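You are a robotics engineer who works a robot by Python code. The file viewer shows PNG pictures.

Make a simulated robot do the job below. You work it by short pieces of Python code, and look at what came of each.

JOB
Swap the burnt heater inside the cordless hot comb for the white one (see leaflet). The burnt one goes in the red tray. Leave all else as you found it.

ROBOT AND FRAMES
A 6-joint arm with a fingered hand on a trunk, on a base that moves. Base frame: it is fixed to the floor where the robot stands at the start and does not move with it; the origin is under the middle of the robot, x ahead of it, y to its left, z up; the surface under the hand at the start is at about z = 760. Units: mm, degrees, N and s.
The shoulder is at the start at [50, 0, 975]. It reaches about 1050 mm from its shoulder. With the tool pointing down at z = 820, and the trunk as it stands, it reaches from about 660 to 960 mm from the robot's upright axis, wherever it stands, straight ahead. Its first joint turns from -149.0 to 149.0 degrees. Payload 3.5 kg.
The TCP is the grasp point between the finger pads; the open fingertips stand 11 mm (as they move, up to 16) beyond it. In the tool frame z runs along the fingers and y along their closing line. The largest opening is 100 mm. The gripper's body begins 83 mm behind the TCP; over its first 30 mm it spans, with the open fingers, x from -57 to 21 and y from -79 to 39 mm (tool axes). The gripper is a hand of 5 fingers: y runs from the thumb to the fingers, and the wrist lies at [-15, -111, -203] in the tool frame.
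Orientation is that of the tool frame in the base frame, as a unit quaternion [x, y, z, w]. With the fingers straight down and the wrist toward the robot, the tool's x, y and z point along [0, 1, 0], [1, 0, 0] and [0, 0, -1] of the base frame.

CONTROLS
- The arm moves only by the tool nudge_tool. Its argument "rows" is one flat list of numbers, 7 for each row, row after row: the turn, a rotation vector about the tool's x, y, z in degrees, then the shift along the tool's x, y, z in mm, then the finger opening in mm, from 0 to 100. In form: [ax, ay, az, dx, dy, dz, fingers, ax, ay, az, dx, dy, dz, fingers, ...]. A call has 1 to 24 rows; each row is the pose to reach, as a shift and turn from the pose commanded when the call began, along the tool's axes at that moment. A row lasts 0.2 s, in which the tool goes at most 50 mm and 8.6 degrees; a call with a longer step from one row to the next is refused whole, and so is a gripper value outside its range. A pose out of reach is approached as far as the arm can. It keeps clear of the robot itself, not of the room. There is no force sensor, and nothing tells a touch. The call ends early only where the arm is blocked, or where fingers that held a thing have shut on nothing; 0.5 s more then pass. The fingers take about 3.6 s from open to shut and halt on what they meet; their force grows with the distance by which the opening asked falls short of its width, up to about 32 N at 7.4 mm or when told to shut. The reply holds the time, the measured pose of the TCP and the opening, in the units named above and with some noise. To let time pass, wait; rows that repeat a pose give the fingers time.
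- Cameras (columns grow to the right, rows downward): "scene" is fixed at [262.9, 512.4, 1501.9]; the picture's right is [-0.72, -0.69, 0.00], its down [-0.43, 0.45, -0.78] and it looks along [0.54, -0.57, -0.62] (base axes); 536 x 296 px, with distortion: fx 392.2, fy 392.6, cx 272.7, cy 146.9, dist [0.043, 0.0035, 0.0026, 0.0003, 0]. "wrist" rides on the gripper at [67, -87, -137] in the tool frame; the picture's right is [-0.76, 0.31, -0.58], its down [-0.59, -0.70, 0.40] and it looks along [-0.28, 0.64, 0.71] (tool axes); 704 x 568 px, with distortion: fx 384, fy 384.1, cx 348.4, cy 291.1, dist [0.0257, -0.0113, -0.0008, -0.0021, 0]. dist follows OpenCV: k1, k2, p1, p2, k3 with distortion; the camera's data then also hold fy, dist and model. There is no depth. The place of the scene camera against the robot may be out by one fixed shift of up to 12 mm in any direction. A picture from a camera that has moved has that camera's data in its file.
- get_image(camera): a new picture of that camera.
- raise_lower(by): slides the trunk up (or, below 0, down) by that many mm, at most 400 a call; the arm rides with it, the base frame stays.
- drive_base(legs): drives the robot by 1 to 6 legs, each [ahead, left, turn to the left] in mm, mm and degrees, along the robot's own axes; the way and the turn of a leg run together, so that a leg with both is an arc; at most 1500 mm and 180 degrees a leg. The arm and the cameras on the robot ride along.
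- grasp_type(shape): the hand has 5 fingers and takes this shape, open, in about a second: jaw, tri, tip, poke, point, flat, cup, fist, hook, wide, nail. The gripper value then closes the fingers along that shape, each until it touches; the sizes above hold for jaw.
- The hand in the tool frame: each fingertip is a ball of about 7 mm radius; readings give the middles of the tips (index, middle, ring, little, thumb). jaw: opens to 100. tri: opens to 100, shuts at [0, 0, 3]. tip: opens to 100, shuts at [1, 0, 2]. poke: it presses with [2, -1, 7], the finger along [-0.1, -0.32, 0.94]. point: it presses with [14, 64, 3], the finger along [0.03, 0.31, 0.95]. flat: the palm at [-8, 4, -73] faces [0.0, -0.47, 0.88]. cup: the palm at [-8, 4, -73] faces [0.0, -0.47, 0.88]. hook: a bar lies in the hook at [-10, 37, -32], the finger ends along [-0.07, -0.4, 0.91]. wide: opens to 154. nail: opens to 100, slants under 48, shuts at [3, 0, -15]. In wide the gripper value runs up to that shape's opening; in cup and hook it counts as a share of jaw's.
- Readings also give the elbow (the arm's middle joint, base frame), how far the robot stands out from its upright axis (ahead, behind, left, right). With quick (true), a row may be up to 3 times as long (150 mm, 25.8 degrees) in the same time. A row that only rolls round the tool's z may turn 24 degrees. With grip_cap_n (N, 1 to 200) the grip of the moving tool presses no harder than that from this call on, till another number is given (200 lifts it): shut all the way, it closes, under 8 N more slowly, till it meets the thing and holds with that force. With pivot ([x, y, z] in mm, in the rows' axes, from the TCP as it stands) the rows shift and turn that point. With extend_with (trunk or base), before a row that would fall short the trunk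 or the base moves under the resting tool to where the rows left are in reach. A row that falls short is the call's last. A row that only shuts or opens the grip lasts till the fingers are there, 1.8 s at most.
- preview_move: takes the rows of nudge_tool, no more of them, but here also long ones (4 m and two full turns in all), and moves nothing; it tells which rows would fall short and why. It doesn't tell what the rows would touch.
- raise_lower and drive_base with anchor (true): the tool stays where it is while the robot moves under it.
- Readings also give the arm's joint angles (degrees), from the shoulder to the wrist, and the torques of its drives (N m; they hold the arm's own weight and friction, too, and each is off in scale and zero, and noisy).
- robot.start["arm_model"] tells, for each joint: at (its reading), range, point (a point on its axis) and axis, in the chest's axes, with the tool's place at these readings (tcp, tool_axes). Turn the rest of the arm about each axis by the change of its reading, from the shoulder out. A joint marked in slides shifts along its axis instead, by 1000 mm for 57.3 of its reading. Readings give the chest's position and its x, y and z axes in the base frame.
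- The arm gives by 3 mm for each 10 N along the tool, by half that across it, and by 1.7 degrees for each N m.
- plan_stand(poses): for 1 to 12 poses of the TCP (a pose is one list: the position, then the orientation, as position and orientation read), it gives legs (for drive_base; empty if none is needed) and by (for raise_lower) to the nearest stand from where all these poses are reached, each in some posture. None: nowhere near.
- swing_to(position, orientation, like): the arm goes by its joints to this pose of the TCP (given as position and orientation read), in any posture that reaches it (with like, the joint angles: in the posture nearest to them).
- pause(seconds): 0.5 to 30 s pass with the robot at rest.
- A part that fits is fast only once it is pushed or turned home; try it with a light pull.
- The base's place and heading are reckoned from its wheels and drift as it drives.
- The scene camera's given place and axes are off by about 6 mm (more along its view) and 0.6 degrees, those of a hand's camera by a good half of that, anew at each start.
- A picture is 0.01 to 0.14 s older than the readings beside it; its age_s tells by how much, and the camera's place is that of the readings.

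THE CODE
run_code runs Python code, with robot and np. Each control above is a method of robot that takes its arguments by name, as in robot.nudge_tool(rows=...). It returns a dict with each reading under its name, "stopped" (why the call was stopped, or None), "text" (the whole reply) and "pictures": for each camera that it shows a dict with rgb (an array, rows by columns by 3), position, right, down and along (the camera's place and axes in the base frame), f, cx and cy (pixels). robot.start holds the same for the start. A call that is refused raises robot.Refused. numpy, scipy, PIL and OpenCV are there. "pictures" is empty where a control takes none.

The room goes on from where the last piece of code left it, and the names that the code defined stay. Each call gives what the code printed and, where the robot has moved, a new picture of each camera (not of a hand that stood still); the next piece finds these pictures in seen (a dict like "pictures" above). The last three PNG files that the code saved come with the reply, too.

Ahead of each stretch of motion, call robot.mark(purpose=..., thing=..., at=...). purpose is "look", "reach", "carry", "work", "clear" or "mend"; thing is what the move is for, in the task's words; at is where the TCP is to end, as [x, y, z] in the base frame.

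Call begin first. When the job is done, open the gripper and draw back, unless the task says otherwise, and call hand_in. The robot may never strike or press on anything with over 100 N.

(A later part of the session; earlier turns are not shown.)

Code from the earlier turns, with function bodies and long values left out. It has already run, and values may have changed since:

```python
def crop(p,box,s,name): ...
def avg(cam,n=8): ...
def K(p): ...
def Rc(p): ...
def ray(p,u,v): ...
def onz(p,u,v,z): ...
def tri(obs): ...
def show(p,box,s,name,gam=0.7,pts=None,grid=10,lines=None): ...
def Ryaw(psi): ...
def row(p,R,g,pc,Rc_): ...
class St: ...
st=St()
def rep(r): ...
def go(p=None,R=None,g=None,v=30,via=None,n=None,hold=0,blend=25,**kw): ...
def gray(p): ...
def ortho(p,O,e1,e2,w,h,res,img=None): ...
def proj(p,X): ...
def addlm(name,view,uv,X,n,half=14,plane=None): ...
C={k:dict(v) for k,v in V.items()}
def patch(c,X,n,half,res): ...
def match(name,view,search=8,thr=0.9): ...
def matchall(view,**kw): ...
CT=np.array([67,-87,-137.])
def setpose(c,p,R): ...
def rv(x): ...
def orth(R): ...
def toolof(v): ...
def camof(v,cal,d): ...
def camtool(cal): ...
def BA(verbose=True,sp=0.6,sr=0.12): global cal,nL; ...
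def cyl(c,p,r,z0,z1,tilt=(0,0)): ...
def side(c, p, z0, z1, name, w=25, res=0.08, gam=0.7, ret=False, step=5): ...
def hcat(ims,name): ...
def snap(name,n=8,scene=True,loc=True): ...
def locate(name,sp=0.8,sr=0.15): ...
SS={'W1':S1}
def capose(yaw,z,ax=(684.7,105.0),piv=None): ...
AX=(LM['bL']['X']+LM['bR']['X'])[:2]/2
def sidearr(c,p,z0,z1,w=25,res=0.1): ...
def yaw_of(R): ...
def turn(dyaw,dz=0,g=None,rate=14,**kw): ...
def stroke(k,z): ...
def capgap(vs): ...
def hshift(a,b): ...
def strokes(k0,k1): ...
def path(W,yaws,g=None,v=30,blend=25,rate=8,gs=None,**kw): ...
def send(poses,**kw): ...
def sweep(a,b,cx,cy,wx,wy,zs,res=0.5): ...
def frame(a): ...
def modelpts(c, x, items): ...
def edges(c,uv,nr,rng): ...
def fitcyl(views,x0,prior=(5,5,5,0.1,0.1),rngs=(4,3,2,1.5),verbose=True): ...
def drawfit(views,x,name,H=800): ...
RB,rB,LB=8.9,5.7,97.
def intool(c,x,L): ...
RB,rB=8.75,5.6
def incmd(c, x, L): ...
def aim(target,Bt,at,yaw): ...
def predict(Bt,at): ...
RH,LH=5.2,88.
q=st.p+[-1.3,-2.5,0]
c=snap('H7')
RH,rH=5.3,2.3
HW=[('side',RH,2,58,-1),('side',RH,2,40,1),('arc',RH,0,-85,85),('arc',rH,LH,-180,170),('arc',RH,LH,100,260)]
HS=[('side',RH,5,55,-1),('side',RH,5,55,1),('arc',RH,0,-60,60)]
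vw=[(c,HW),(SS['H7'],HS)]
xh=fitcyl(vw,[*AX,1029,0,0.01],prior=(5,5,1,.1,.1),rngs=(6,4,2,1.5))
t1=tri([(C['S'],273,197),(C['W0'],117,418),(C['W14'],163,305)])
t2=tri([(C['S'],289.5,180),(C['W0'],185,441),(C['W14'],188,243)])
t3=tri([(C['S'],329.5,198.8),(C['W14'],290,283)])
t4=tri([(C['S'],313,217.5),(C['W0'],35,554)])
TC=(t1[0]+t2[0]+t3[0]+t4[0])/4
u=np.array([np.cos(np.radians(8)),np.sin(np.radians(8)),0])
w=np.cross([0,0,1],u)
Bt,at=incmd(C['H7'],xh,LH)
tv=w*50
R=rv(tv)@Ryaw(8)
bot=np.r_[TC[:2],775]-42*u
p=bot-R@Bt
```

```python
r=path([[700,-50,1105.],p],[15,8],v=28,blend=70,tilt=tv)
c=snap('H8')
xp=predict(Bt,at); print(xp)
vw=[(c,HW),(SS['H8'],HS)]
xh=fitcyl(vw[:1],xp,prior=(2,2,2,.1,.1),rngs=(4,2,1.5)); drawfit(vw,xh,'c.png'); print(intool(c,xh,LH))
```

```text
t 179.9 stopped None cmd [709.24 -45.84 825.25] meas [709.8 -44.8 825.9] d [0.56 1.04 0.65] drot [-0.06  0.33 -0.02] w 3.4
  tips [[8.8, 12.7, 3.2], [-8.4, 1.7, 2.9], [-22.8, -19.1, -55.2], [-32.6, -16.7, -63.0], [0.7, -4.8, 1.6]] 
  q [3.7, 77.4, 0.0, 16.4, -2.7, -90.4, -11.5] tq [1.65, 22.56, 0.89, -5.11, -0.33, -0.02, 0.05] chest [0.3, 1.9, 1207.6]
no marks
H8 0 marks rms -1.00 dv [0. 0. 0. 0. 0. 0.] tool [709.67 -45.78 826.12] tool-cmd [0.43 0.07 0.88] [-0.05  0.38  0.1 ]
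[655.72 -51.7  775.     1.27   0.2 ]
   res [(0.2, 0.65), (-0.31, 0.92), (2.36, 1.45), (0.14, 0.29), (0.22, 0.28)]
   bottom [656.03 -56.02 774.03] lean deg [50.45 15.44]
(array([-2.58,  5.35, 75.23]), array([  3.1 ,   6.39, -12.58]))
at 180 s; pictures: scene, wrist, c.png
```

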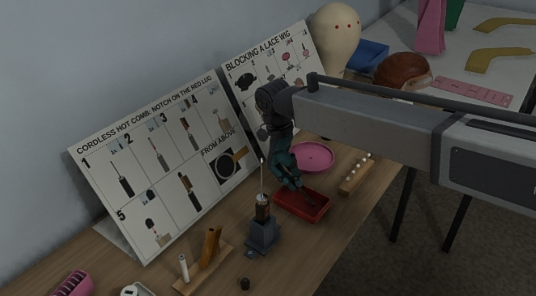

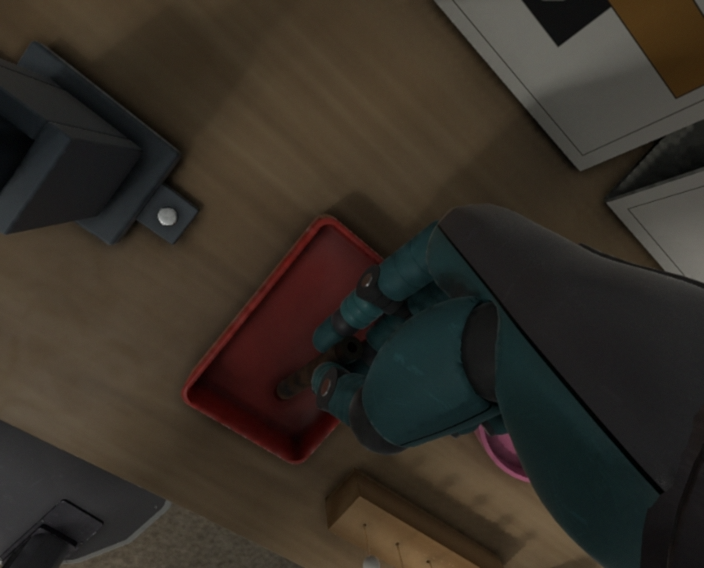

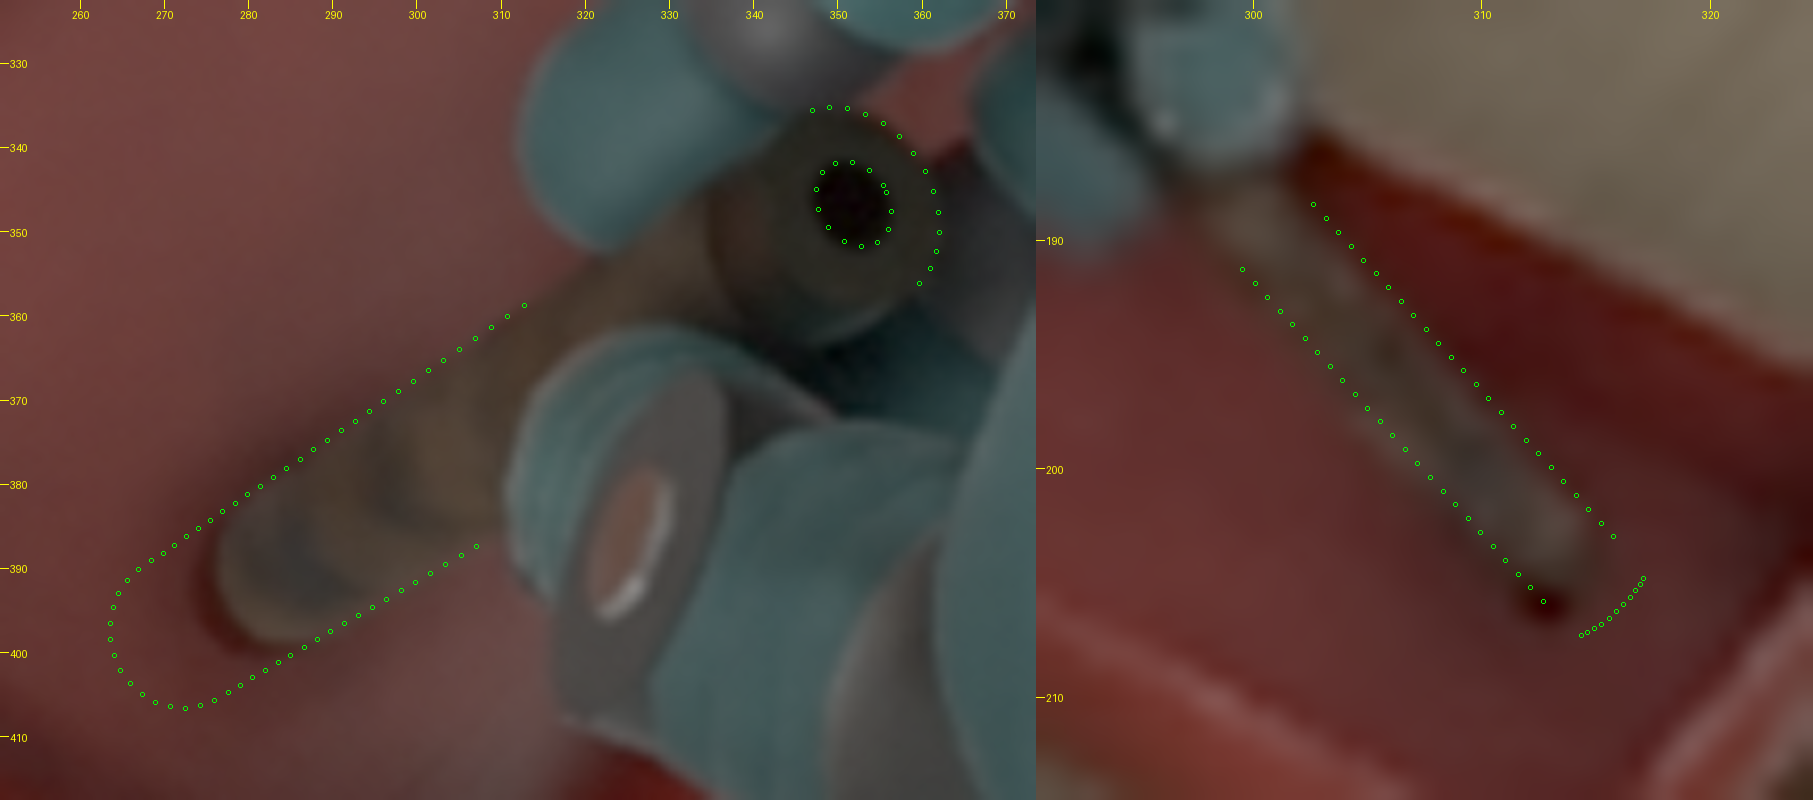

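```python
q=st.p-9*u+[0,0,-7]
r=send([((st.p+q)/2,st.R,0),(q,st.R,0),(q,st.R,40)])
robot.mark(purpose='clear',thing='burnt heater',at=[740,-42,880])
c=snap('H9')
show(SS['H9'],(255,140,345,230),10,'a.png',gam=0.55); show(c,(180,280,420,480),4,'b.png',gam=0.55)
```

```text
t 181.9 stopped None cmd [700.32 -47.1  818.25] meas [699.9 -46.8 818.4] d [-0.42  0.3   0.15] drot [-0.01  0.15  0.05] w 44.5
  tips [[8.8, 34.3, 4.6], [-9.6, 26.7, 4.1], [-22.5, -17.1, -41.0], [-33.7, -16.6, -49.1], [0.0, -27.6, 2.9]] 
  q [3.9, 76.7, 0.0, 15.9, -2.7, -89.6, -11.7] tq [1.39, 21.55, 1.58, -4.68, -0.34, -0.07, -0.01] chest [0.3, 1.9, 1207.6]
no marks
H9 0 marks rms -1.00 dv [0. 0. 0. 0. 0. 0.] tool [700.54 -48.01 818.42] tool-cmd [ 0.21 -0.92  0.17] [-0.03  0.13  0.08]
at 182 s; pictures: scene, wrist, a.png, b.png
```

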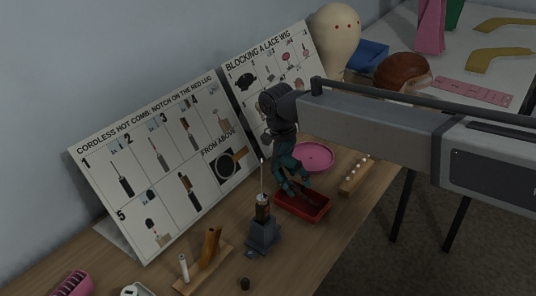

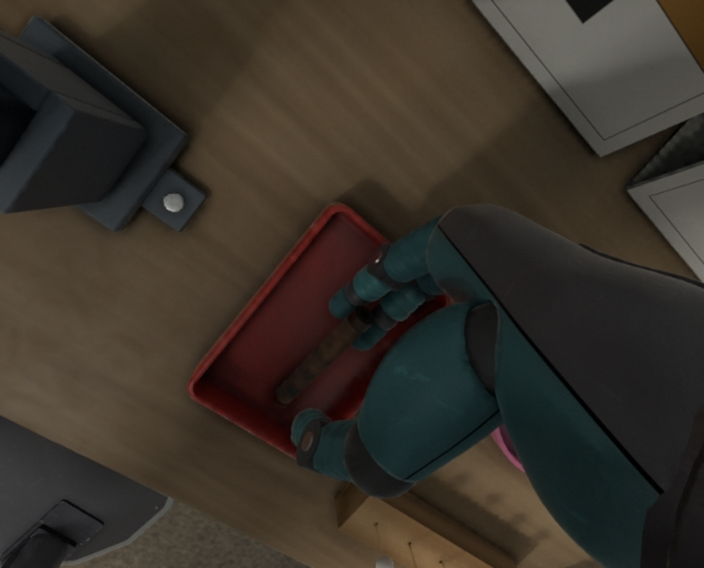

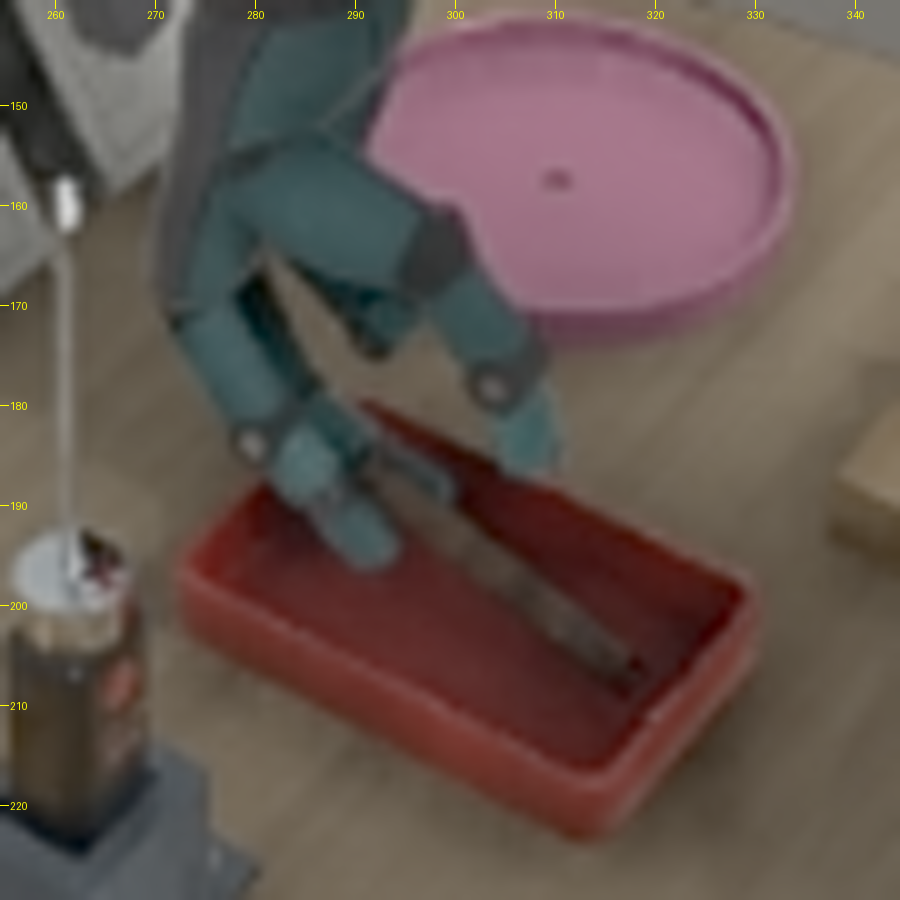

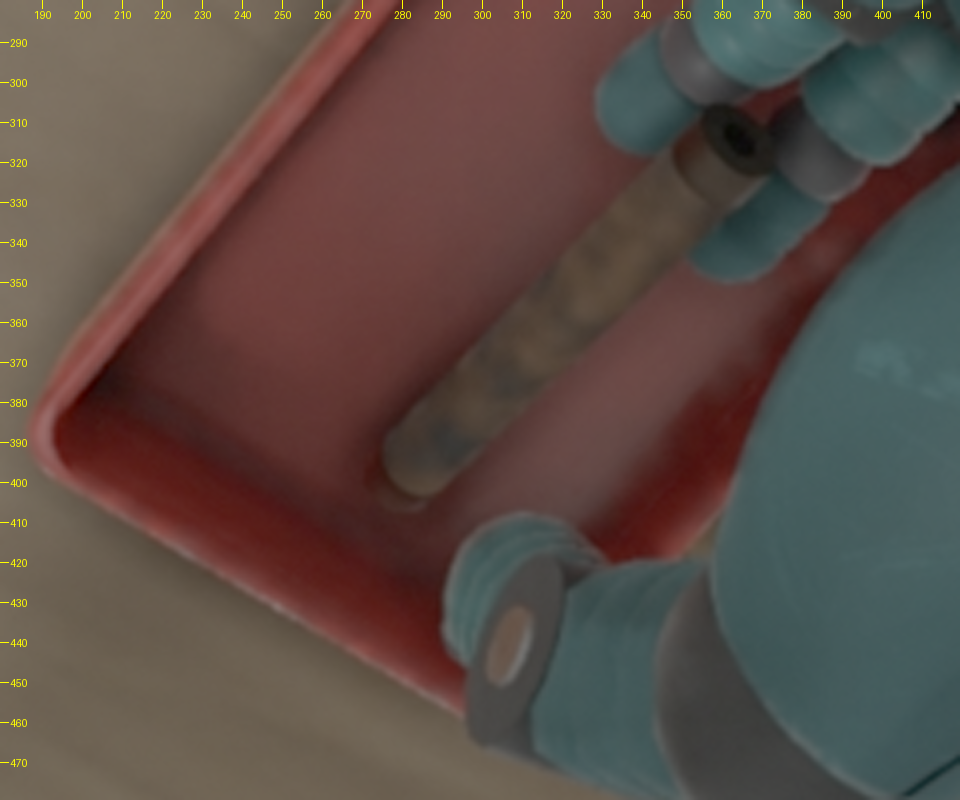

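```python
q=st.p.copy()
r=send([(q+a*u+[0,0,z],st.R,40) for a,z in ((4,1),(10,3),(17,5),(24,9),(29,20),(30,42),(25,66))])
c=snap('H10')
show(SS['H10'],(255,140,345,230),10,'a.png',gam=0.55)
```

```text
t 183.8 stopped None cmd [725.08 -43.62 884.25] meas [727.9 -43.4 884.8] d [2.82 0.22 0.55] drot [-0.11 -0.04  0.19] w 41.7
  tips [[8.3, 29.0, 3.8], [-9.6, 26.7, 4.1], [-24.5, -16.7, -40.8], [-33.7, -16.6, -49.1], [0.0, -27.6, 2.9]] 
  q [3.5, 82.0, 0.0, 16.8, -2.6, -94.8, -11.6] tq [1.89, 22.54, 1.19, -3.05, -0.3, -0.13, 0.03] chest [0.3, 1.9, 1207.6]
H10 2 marks rms 0.04 dv [ 0.    0.57  0.59  0.05 -0.07  0.02] tool [728.44 -43.18 886.35] tool-cmd [3.36 0.44 2.1 ] [-0.03  0.03  0.12]
at 184 s; pictures: scene, wrist, a.png
```

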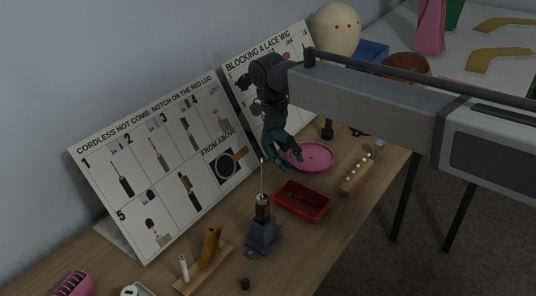

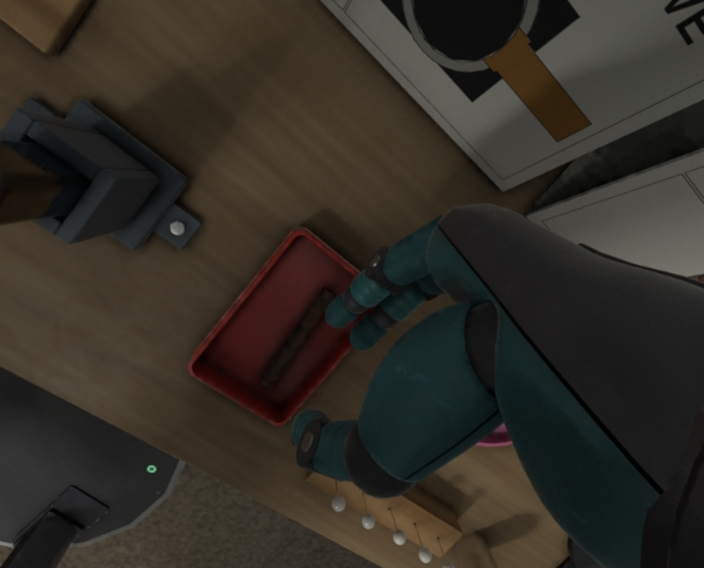

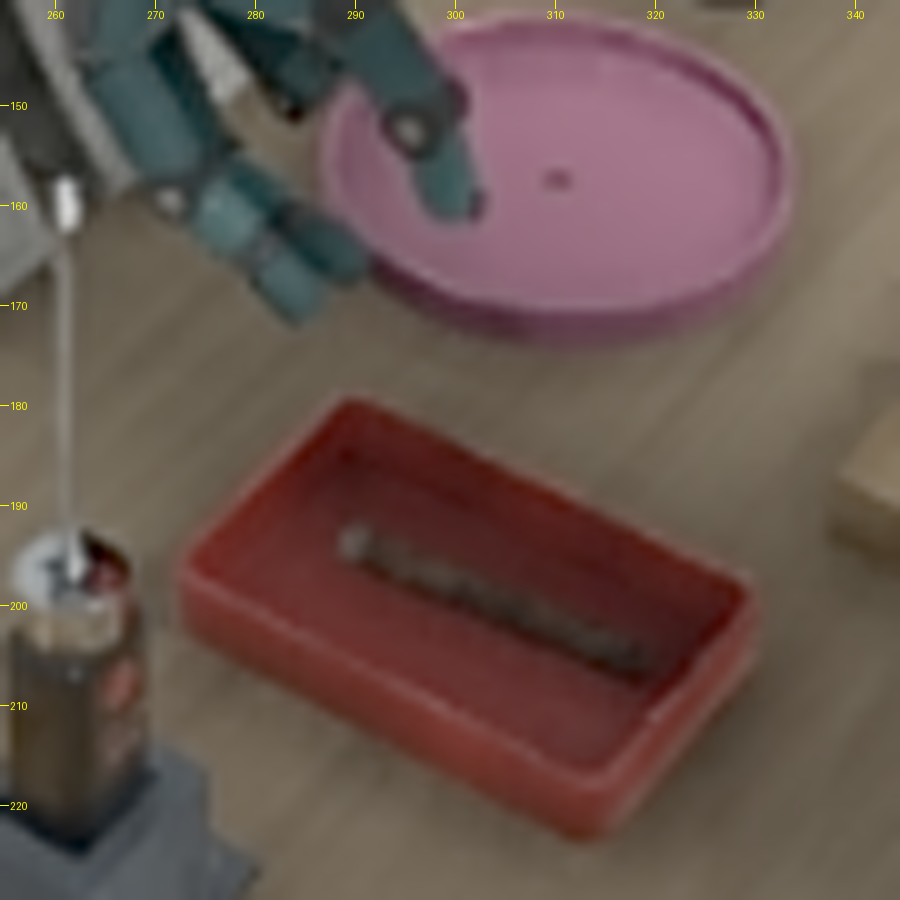

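```python
HF=[('side',RH,8,78,-1),('side',RH,8,78,1),('arc',rH,LH,-180,170),('arc',RH,LH,100,260)]
vw=[(C[v],HF) for v in('B6','P2','B5','B8','P4')]
xw=fitcyl(vw,[718.8,295.2,769.3,0.005,0.005],prior=(3,3,2,.1,.1),rngs=(3,2,1.5)); drawfit(vw[:2],xw,'c.png',H=600)
a=np.array([xw[3],xw[4],1]); g_=xw[:3]+72*a; print(g_,xw[:3]+LH*a)
BF=[('side',RB,2,85,-1),('arc',rB,LB,-180,175),('arc',RB,0,-85,-12)]
vw=[(C['H1'],BF),(C['B8'],[('side',RB,2,85,-1),('arc',RB,0,-85,-12),('side',RB,1,10,1),('arc',rB,LB,-40,60)]),(SS['H7'],BF),(C['H6'],BF)]
top=tri([(C['H1'],210,259),(C['H6'],197,281.5),(SS['H7'],212.3,230.3),(C['B8'],296.5,438)]); print(top)
b0=np.array([726,249,771.5]); d=top[0]-b0; print(np.linalg.norm(d))
xbp=fitcyl(vw,[*b0,d[0]/d[2],d[1]/d[2]],rngs=(4,3,2,1.5)); drawfit(vw[:3],xbp,'b.png',H=450)
```

```text
res [(-0.18, 0.24), (-0.03, 0.33), (0.09, 0.15), (0.32, 0.09)]
   res [(-0.06, 0.17), (0.02, 0.68), (-0.22, 0.2), (0.12, 0.95)]
   res [(0.06, 0.33), (-0.07, 0.29), (-0.03, 0.21), (0.3, 0.06)]
   res [(0.17, 0.29), (-0.05, 0.53), (-0.2, 0.32), (0.05, 0.12)]
   res [(0.01, 0.16), (0.26, 0.69), (-0.01, 0.25), (-0.31, 0.94)]
   bottom [719.14 295.82 769.14] lean deg [0.35 0.  ]
[719.58 295.82 841.14] [719.68 295.82 857.14]
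(array([724.97, 214.22, 859.44]), [array([-1.2,  1.7]), array([-1.3,  0.1]), array([-0.8, -0.6]), array([ 0.7, -0. ])])
94.56785710424961
   res [(-0.14, 0.26), (-0.11, 0.08), (-0.06, 0.65)]
   res [(-0.12, 0.21), (-0.89, 0.24), (0.43, 0.77), (0.33, 0.52)]
   res [(0.18, 0.08), (-0.25, 0.09), (-0.87, 0.35)]
   res [(-0.14, 0.29), (-0.16, 0.06), (0.05, 0.16)]
   bottom [725.57 250.17 770.02] lean deg [  0.32 -21.45]
at 184 s; pictures: c.png, b.png
```

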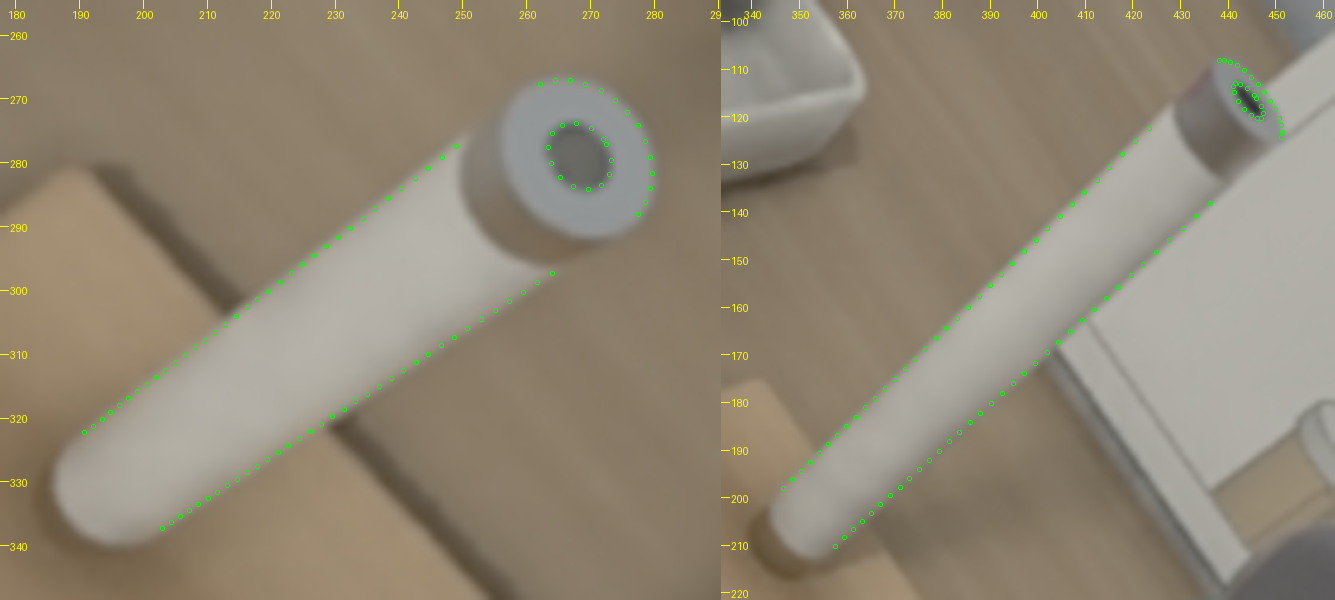

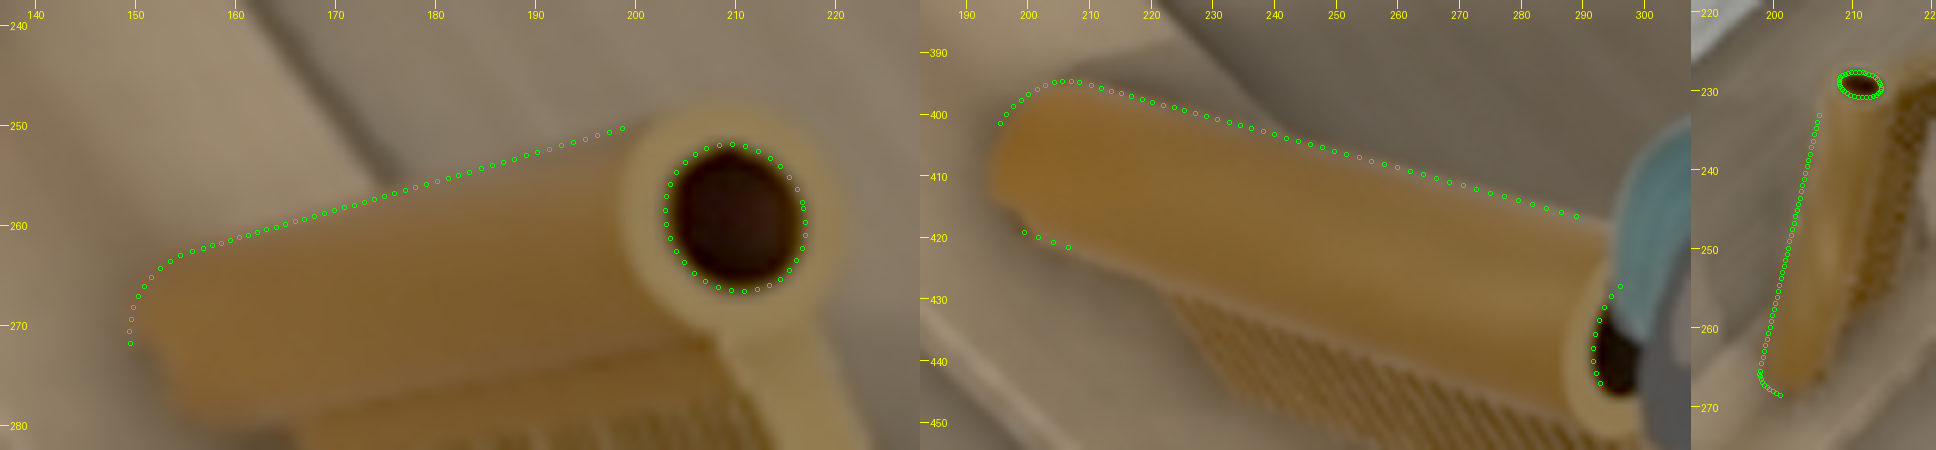

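```python
p,R=capose(30,845,ax=(719.55,295.8),piv=np.array([-0.3,2.2,0])); pW=p.copy()
robot.mark(purpose='reach',thing='white heater',at=[float(x) for x in p])
r=path([[722,-44,1080.],[p[0]-1.3,p[1],1075.],[p[0]-1.3,p[1],875]],[10,28,30],g=28,v=36,blend=60,tilt=[0,0,0])
c=snap('N1')
vw=[(c,HF)]
x=fitcyl(vw,xw,prior=(3,3,0.05,.1,.1),rngs=(3,2,1.5)); print(intool(c,x,72))
```

```text
t 188.7 stopped None cmd [716.19 294.96 875.  ] meas [717.4 295.1 873.7] d [ 1.21  0.14 -1.3 ] drot [ 0.   0.  -0.1] w 27.7
  tips [[9.4, 20.9, 3.1], [-8.1, 21.9, 4.9], [-23.2, -16.8, -40.0], [-33.5, -15.5, -48.0], [-0.2, -22.0, 2.8]] 
  q [-21.4, 78.1, 0.0, 8.9, 7.8, -41.6, -12.6] tq [0.39, 20.01, 1.73, -5.13, -0.23, 1.01, 0.23] chest [-0.3, 1.0, 1207.8]
N1 7 marks rms 0.06 dv [-0.44  0.56  0.13  0.    0.06 -0.02] tool [717.21 296.   874.81] tool-cmd [ 1.01  1.04 -0.19] [ 0.01  0.13 -0.2 ]
   res [(-0.25, 0.22), (0.09, 0.6), (0.04, 0.27), (0.23, 0.06)]
   bottom [718.08 295.7  769.15] lean deg [ 1.1 -0.1]
(array([ -0.82,   0.81, 105.66]), array([-1.53,  1.81, 33.67]))
at 189 s; pictures: scene, wrist
```

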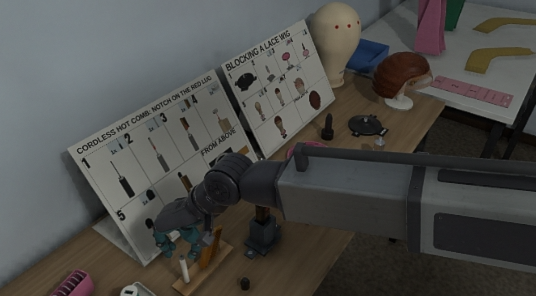

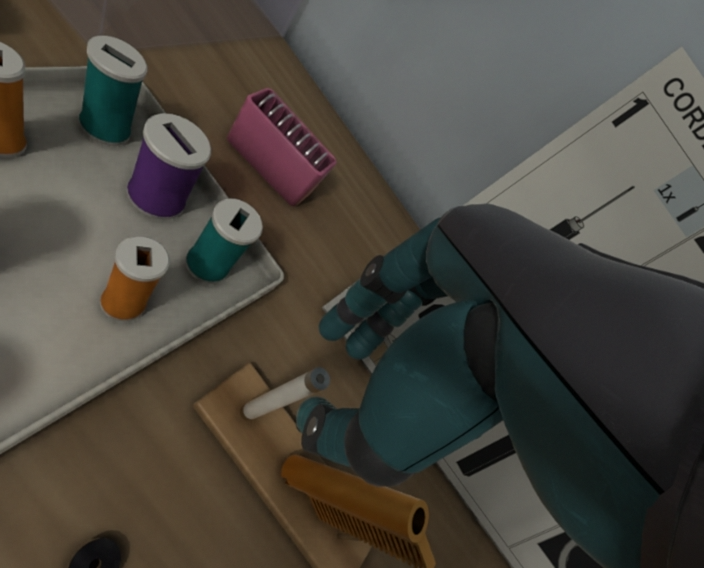

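```python
r=go([716.4,294.2,845],v=10)
c=snap('N2')
vw=[(c,HF)]
x=fitcyl(vw,xw,prior=(3,3,0.05,.1,.1),rngs=(3,2,1.5)); print(intool(c,x,70))
show(c,(240,300,400,440),7,'b.png',gam=0.55)
```

```text
t 189.7 stopped None cmd [716.4 294.2 845. ] meas [719.3 294.6 843.8] d [ 2.9  0.4 -1.2] drot [ 0.   0.  -0.1] w 27.7
  tips [[9.4, 20.9, 3.1], [-8.1, 21.9, 4.9], [-23.2, -16.8, -40.0], [-33.5, -15.5, -48.0], [-0.2, -22.0, 2.8]] 
  q [-21.2, 75.6, 0.0, 9.3, 8.4, -39.1, -13.4] tq [1.82, 19.81, 1.09, -6.14, -0.16, 0.99, 0.08] chest [-0.2, 1.1, 1207.8]
N2 5 marks rms 0.06 dv [ 0.22  0.89  0.07  0.01  0.06 -0.03] tool [719.51 294.68 845.69] tool-cmd [3.11 0.48 0.69] [-0.02  0.1  -0.2 ]
   res [(-0.24, 0.26), (0.07, 0.35), (0.17, 0.3), (0.2, 0.08)]
   bottom [717.91 295.72 769.15] lean deg [ 1.38 -0.09]
(array([ 1.65, -0.75, 76.55]), array([0.76, 0.54, 6.56]))
at 190 s; pictures: scene, wrist, b.png
```

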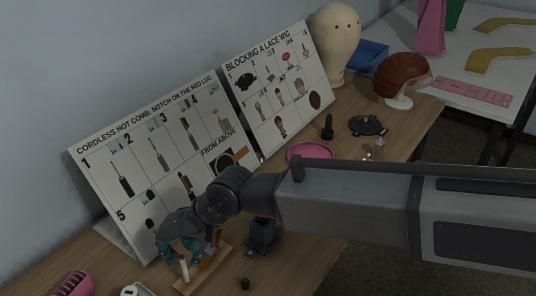

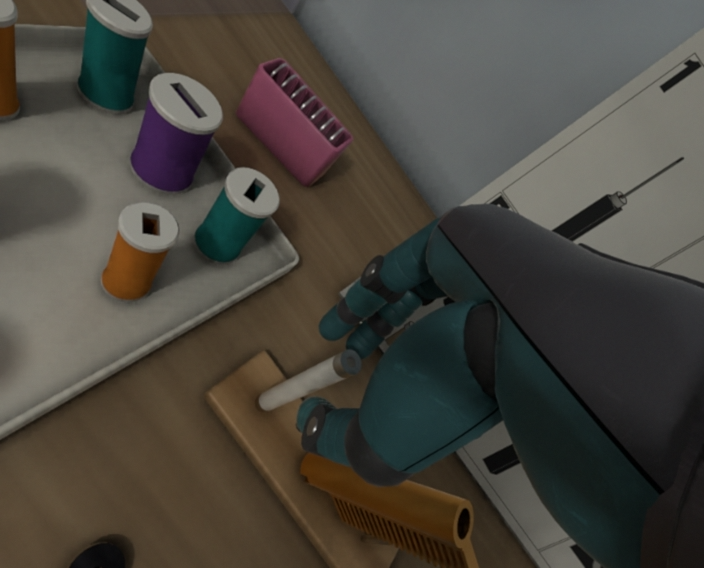

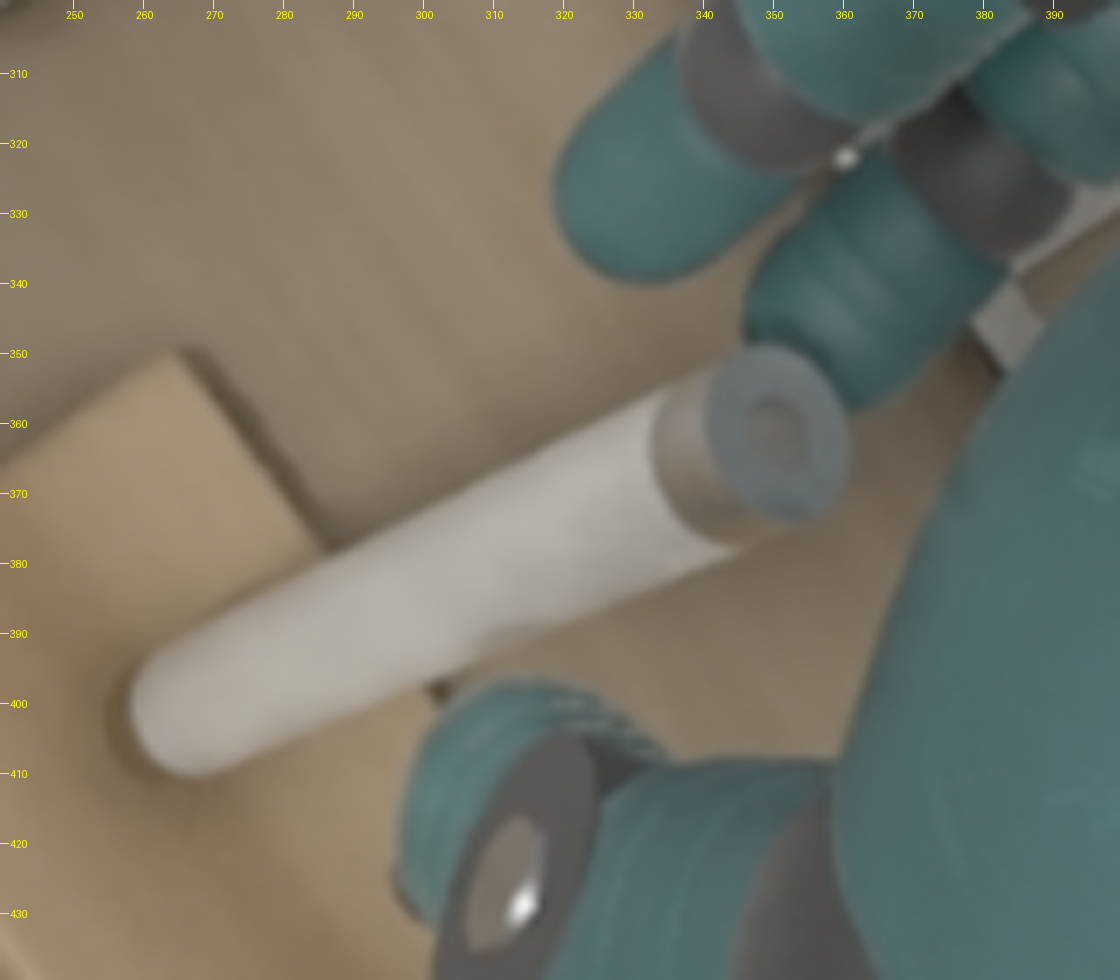

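```python
q=st.p+[-1.6,-0.2,0]
r=send([(q,st.R,24),(q,st.R,1.5)],grip_cap_n=10)
c=snap('N3')
HW=[('side',RH,7,58,-1),('side',RH,7,40,1),('arc',RH,6,-80,80),('arc',RH,LH-7,-80,20),('arc',rH,LH,-180,170),('arc',RH+0.1,LH,100,260)]
vw=[(c,HW)]
x=fitcyl(vw,xw,prior=(3,3,0.05,.1,.1),rngs=(5,3,2,1.5)); print(intool(c,x,70)); drawfit(vw,x,'c.png')
x2=fitcyl([(C['N2'],HW)],xw,prior=(3,3,0.05,.1,.1),rngs=(3,2,1.5))
show(c,(280,310,400,440),8,'b.png',gam=0.55)
```

```text
t 192.4 stopped None cmd [714.8 294.  845. ] meas [717.8 293.6 842.7] d [ 3.  -0.4 -2.3] drot [ 0.   0.  -0.1] w 4.2
  tips [[8.4, 7.5, 2.9], [-9.3, 6.4, 3.5], [-22.7, -18.3, -47.0], [-31.0, -17.3, -55.8], [0.6, -9.9, 1.8]] 
  q [-21.2, 75.4, 0.0, 9.2, 8.4, -39.0, -13.3] tq [1.35, 19.46, 1.22, -5.82, -0.11, 0.97, 0.14] chest [-0.3, 1.1, 1207.8]
N3 5 marks rms 0.07 dv [-0.65  0.5   0.09 -0.09  0.18  0.01] tool [717.78 294.43 844.48] tool-cmd [ 2.98  0.43 -0.52] [-0.04  0.08 -0.24]
   res [(-0.34, 0.24), (0.11, 0.15), (-0.01, 0.09), (-0.42, 0.63), (-0.11, 0.45), (-0.05, 0.11)]
   bottom [719.04 295.68 769.14] lean deg [0.93 0.13]
(array([ 0.45,  1.83, 75.34]), array([0.03, 2.79, 5.35]))
   res [(-0.22, 0.22), (0.04, 0.11), (0.03, 0.14), (-0.62, 0.77), (0.12, 0.3), (-0.07, 0.12)]
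   bottom [719.26 295.52 769.14] lean deg [0.49 0.06]
at 192 s; pictures: scene, wrist, c.png, b.png
```

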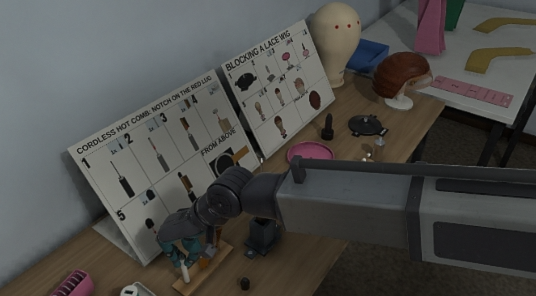

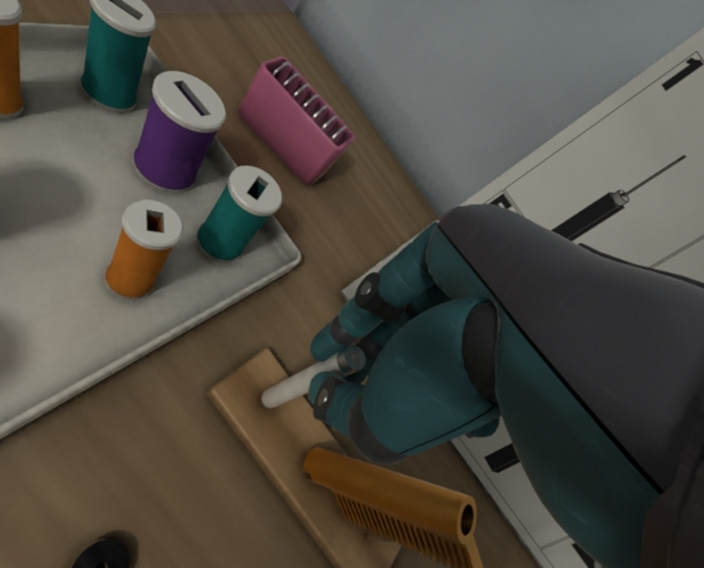

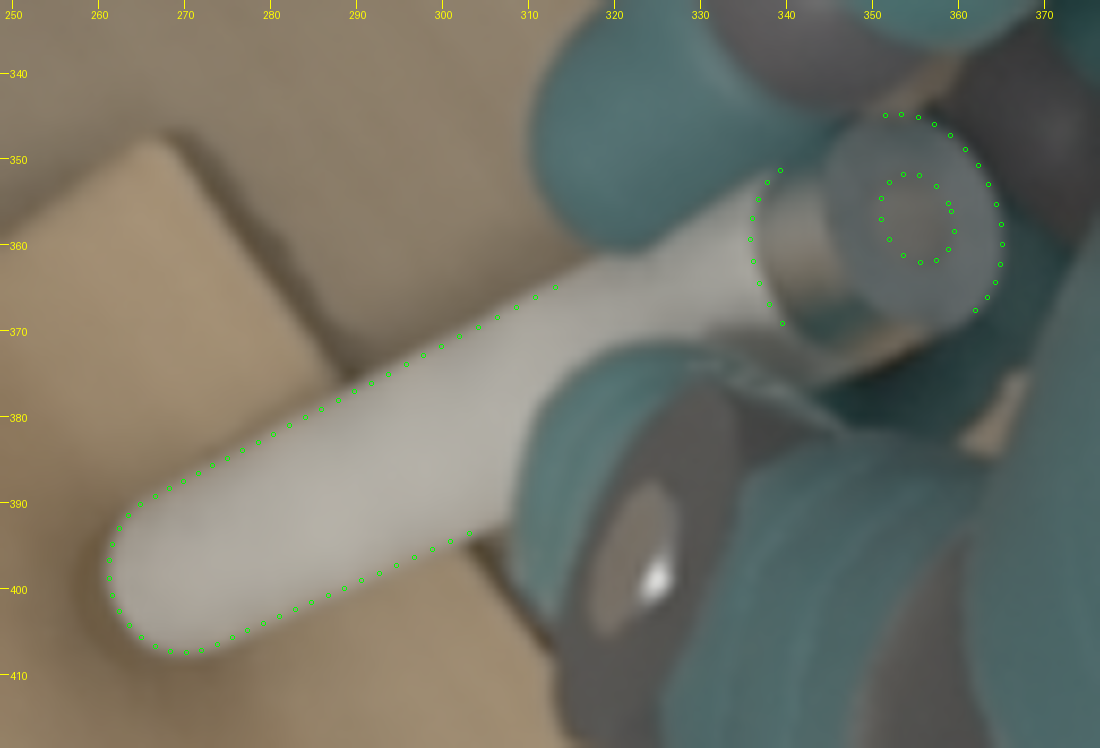

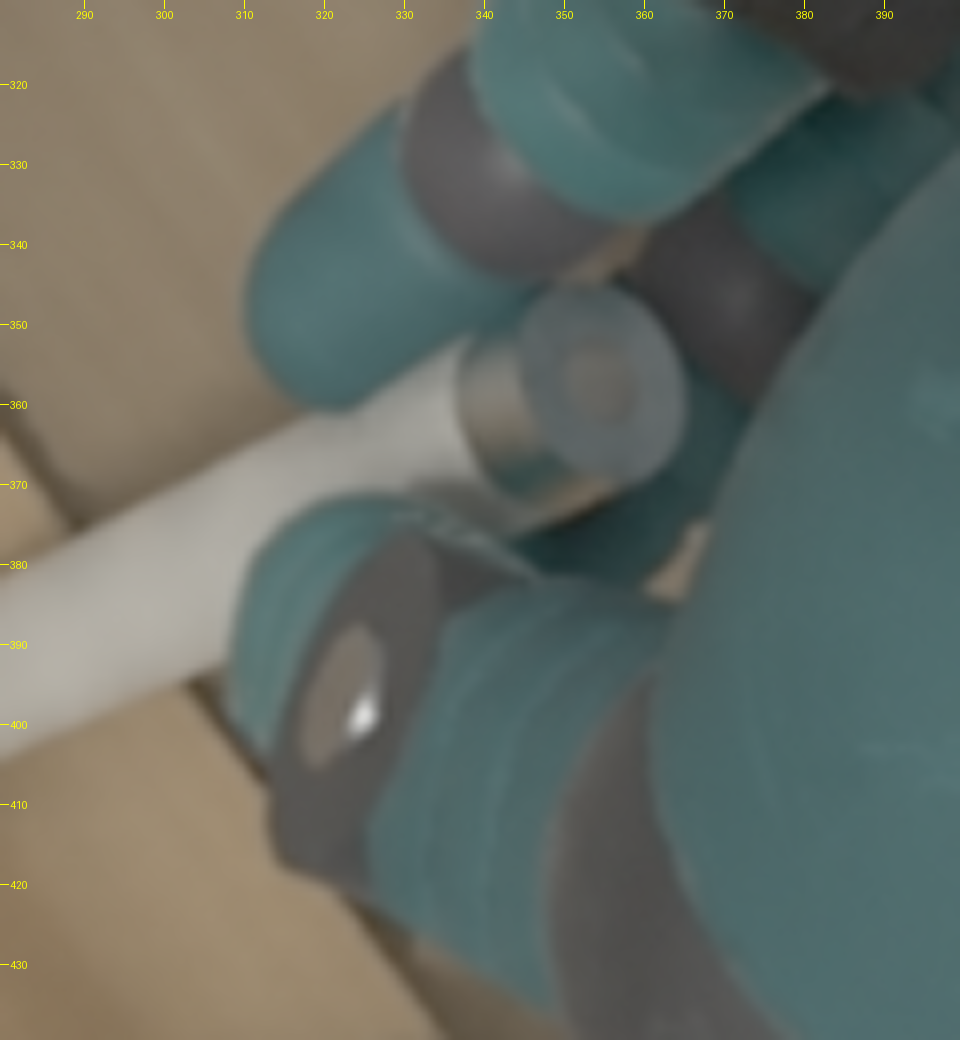

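```python
robot.mark(purpose='carry',thing='white heater, onto the rod of the hot comb',at=[683,103,981])
r=go(st.p+[0.8,0,45],v=10)
c=snap('N4')
HW=[('side',RH-0.07,7,58,-1),('side',RH-0.07,7,40,1),('arc',RH-0.07,6,-80,80),('arc',RH+0.1,LH-6.3,-80,20),('arc',rH,LH,-180,170),('arc',RH+0.1,LH,100,260)]
vw=[(c,HW)]
x0=x.copy(); x0[:3]+=c['tp']-C['N3']['tp']
x=fitcyl(vw,x0,prior=(3,3,0.05,.1,.1),rngs=(6,4,3,2,1.5)); print(intool(c,x,70)); drawfit(vw,x,'c.png')
```

```text
t 193.9 stopped None cmd [715.6 294.  890. ] meas [716.7 295.8 889.4] d [ 1.1  1.8 -0.6] drot [ 0.   0.  -0.1] w 6.6
  tips [[8.4, 7.5, 2.9], [-9.3, 6.4, 3.5], [-22.9, -20.2, -54.1], [-30.6, -17.5, -63.2], [0.1, -10.5, 3.3]] 
  q [-21.3, 79.4, 0.0, 8.7, 7.6, -43.0, -12.4] tq [1.62, 19.12, 1.11, -4.47, -0.04, 1.0, 0.04] chest [-0.3, 1.1, 1207.8]
N4 9 marks rms 0.05 dv [ 0.86 -0.23  1.16  0.02  0.01 -0.05] tool [717.51 294.98 890.06] tool-cmd [1.91 0.98 0.06] [-0.04  0.07 -0.22]
   res [(-0.44, 0.18), (0.44, 0.07), (-0.06, 0.15), (0.02, 0.7), (0.24, 0.26), (0.16, 0.42)]
   bottom [718.46 298.38 814.73] lean deg [ 1.   -1.38]
(array([ 2.48,  2.62, 75.33]), array([0.4 , 2.74, 5.36]))
at 194 s; pictures: scene, wrist, c.png
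```

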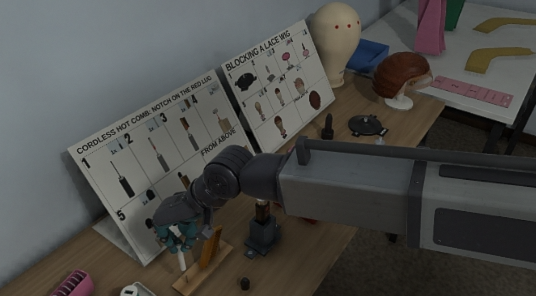

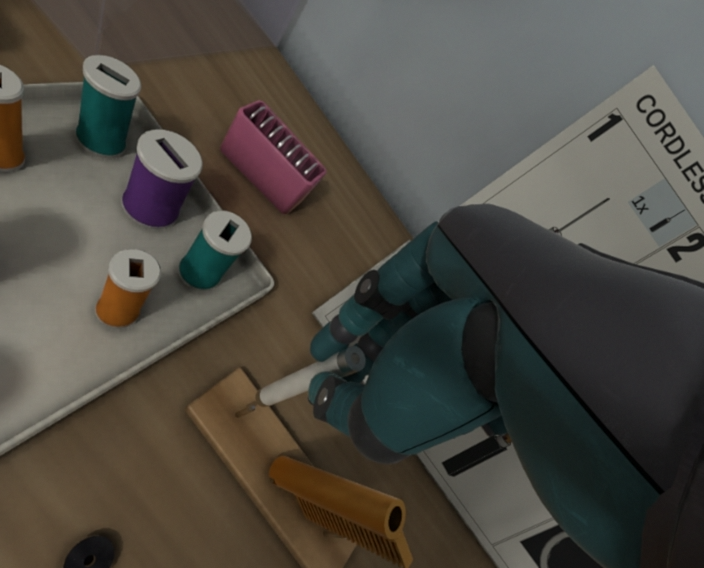

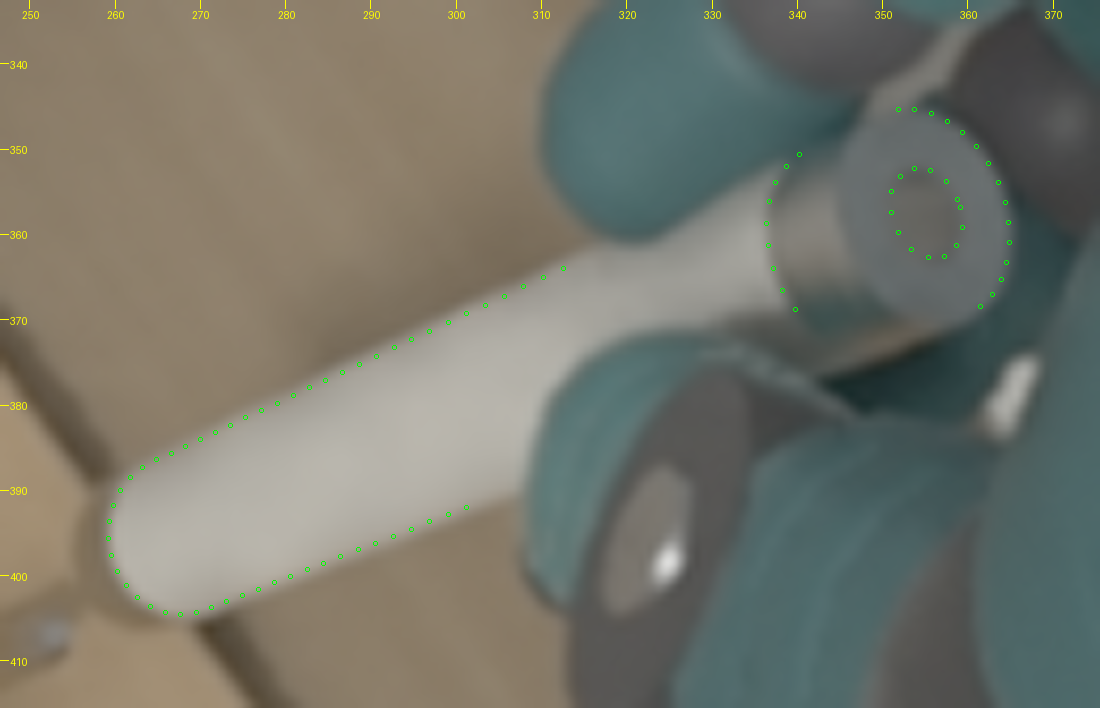

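```python
RH=5.4
HW=[('side',RH,7,58,-1),('side',RH,7,40,1),('arc',RH,6,-80,80),('arc',RH,LH-6.3,-80,20),('arc',rH,LH,-180,170),('arc',RH,LH,100,260)]
HS=[('side',RH,9,55,-1),('side',RH,9,55,1)]
x=fitcyl([(c,HW)],x,prior=(3,3,0.05,.1,.1),rngs=(2,1.5))
def intoolBA(c,x):
    a=np.array([x[3],x[4],1.]); a/=np.linalg.norm(a); return c['tR'].T@(x[:3]-c['tp']),c['tR'].T@a
def predc(c,Bt,at):
    a=c['tR']@at; return np.r_[c['tp']+c['tR']@Bt,a[:2]/a[2]]
Bt,at=intoolBA(c,x); print(Bt,at)
p,R,tv=aim([685-1.2,103.9-0.3,1031],Bt,at,50); print(p,tv)
r=path([[712,280,1112.],[p[0]+2,p[1]+12,1114.],p],[36,50,50],v=28,blend=60,tilt=tv)
c=snap('N5',n=12)
vw=[(c,HW),(SS['N5'],HS)]
x=fitcyl(vw[:1],predc(c,Bt,at),prior=(3,3,0.05,.1,.1),rngs=(4,3,2,1.5)); print(intoolBA(c,x))
x2=fitcyl(vw,x,prior=(3,3,2,.1,.1),rngs=(2,1.5)); drawfit(vw,x,'c.png')
hcat([side(x_,AX,985,1065,None,w=15,res=0.07,ret=True,step=5) for x_ in (c,SS['N5'])],'a.png')
```

```text
res [(-0.16, 0.16), (0.09, 0.07), (0.01, 0.13), (0.04, 0.7), (0.25, 0.24), (0.14, 0.43)]
   bottom [718.71 298.32 814.74] lean deg [ 0.83 -1.35]
[ 2.3   2.8  75.32] [-0.03 -0.   -1.  ]
[ 682.19  101.35 1106.35] [-1.05 -1.19  0.  ]
t 197.8 stopped None cmd [ 682.19  101.35 1106.35] meas [ 682.3  102.9 1104.5] d [ 0.11  1.55 -1.85] drot [ 0.04  0.09 -0.35] w 6.6
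  tips [[8.4, 7.5, 2.9], [-9.3, 6.4, 3.5], [-22.9, -20.2, -54.1], [-30.6, -17.5, -63.2], [0.1, -10.5, 3.3]] 
  q [-1.0, 100.0, 0.0, 5.6, 27.0, -74.5, -50.4] tq [1.58, 17.37, 1.57, 5.34, 0.19, 0.65, 0.08] chest [-0.3, 0.5, 1207.8]
N5 19 marks rms 0.06 dv [ 0.78  0.06 -0.23  0.02 -0.07 -0.06] tool [ 681.7   102.04 1105.52] tool-cmd [-0.49  0.69 -0.83] [-0.01  0.13 -0.39]
   res [(-0.25, 0.35), (0.28, 0.63), (-0.05, 0.09), (0.05, 0.48), (0.26, 0.24), (0.09, 0.15)]
   bottom [ 683.04  104.69 1030.18] lean deg [ 0.23 -0.31]
(array([ 2.66,  3.06, 75.3 ]), array([-0.03, -0.  , -1.  ]))
   res [(-0.19, 0.34), (0.22, 0.62), (-0.03, 0.1), (-0.12, 0.5), (0.21, 0.21), (0.01, 0.12)]
   res [(-0.19, 1.49), (0.14, 0.55)]
   bottom [ 682.51  104.59 1031.38] lean deg [-0.11 -0.39]
at 198 s; pictures: scene, wrist, c.png, a.png
```

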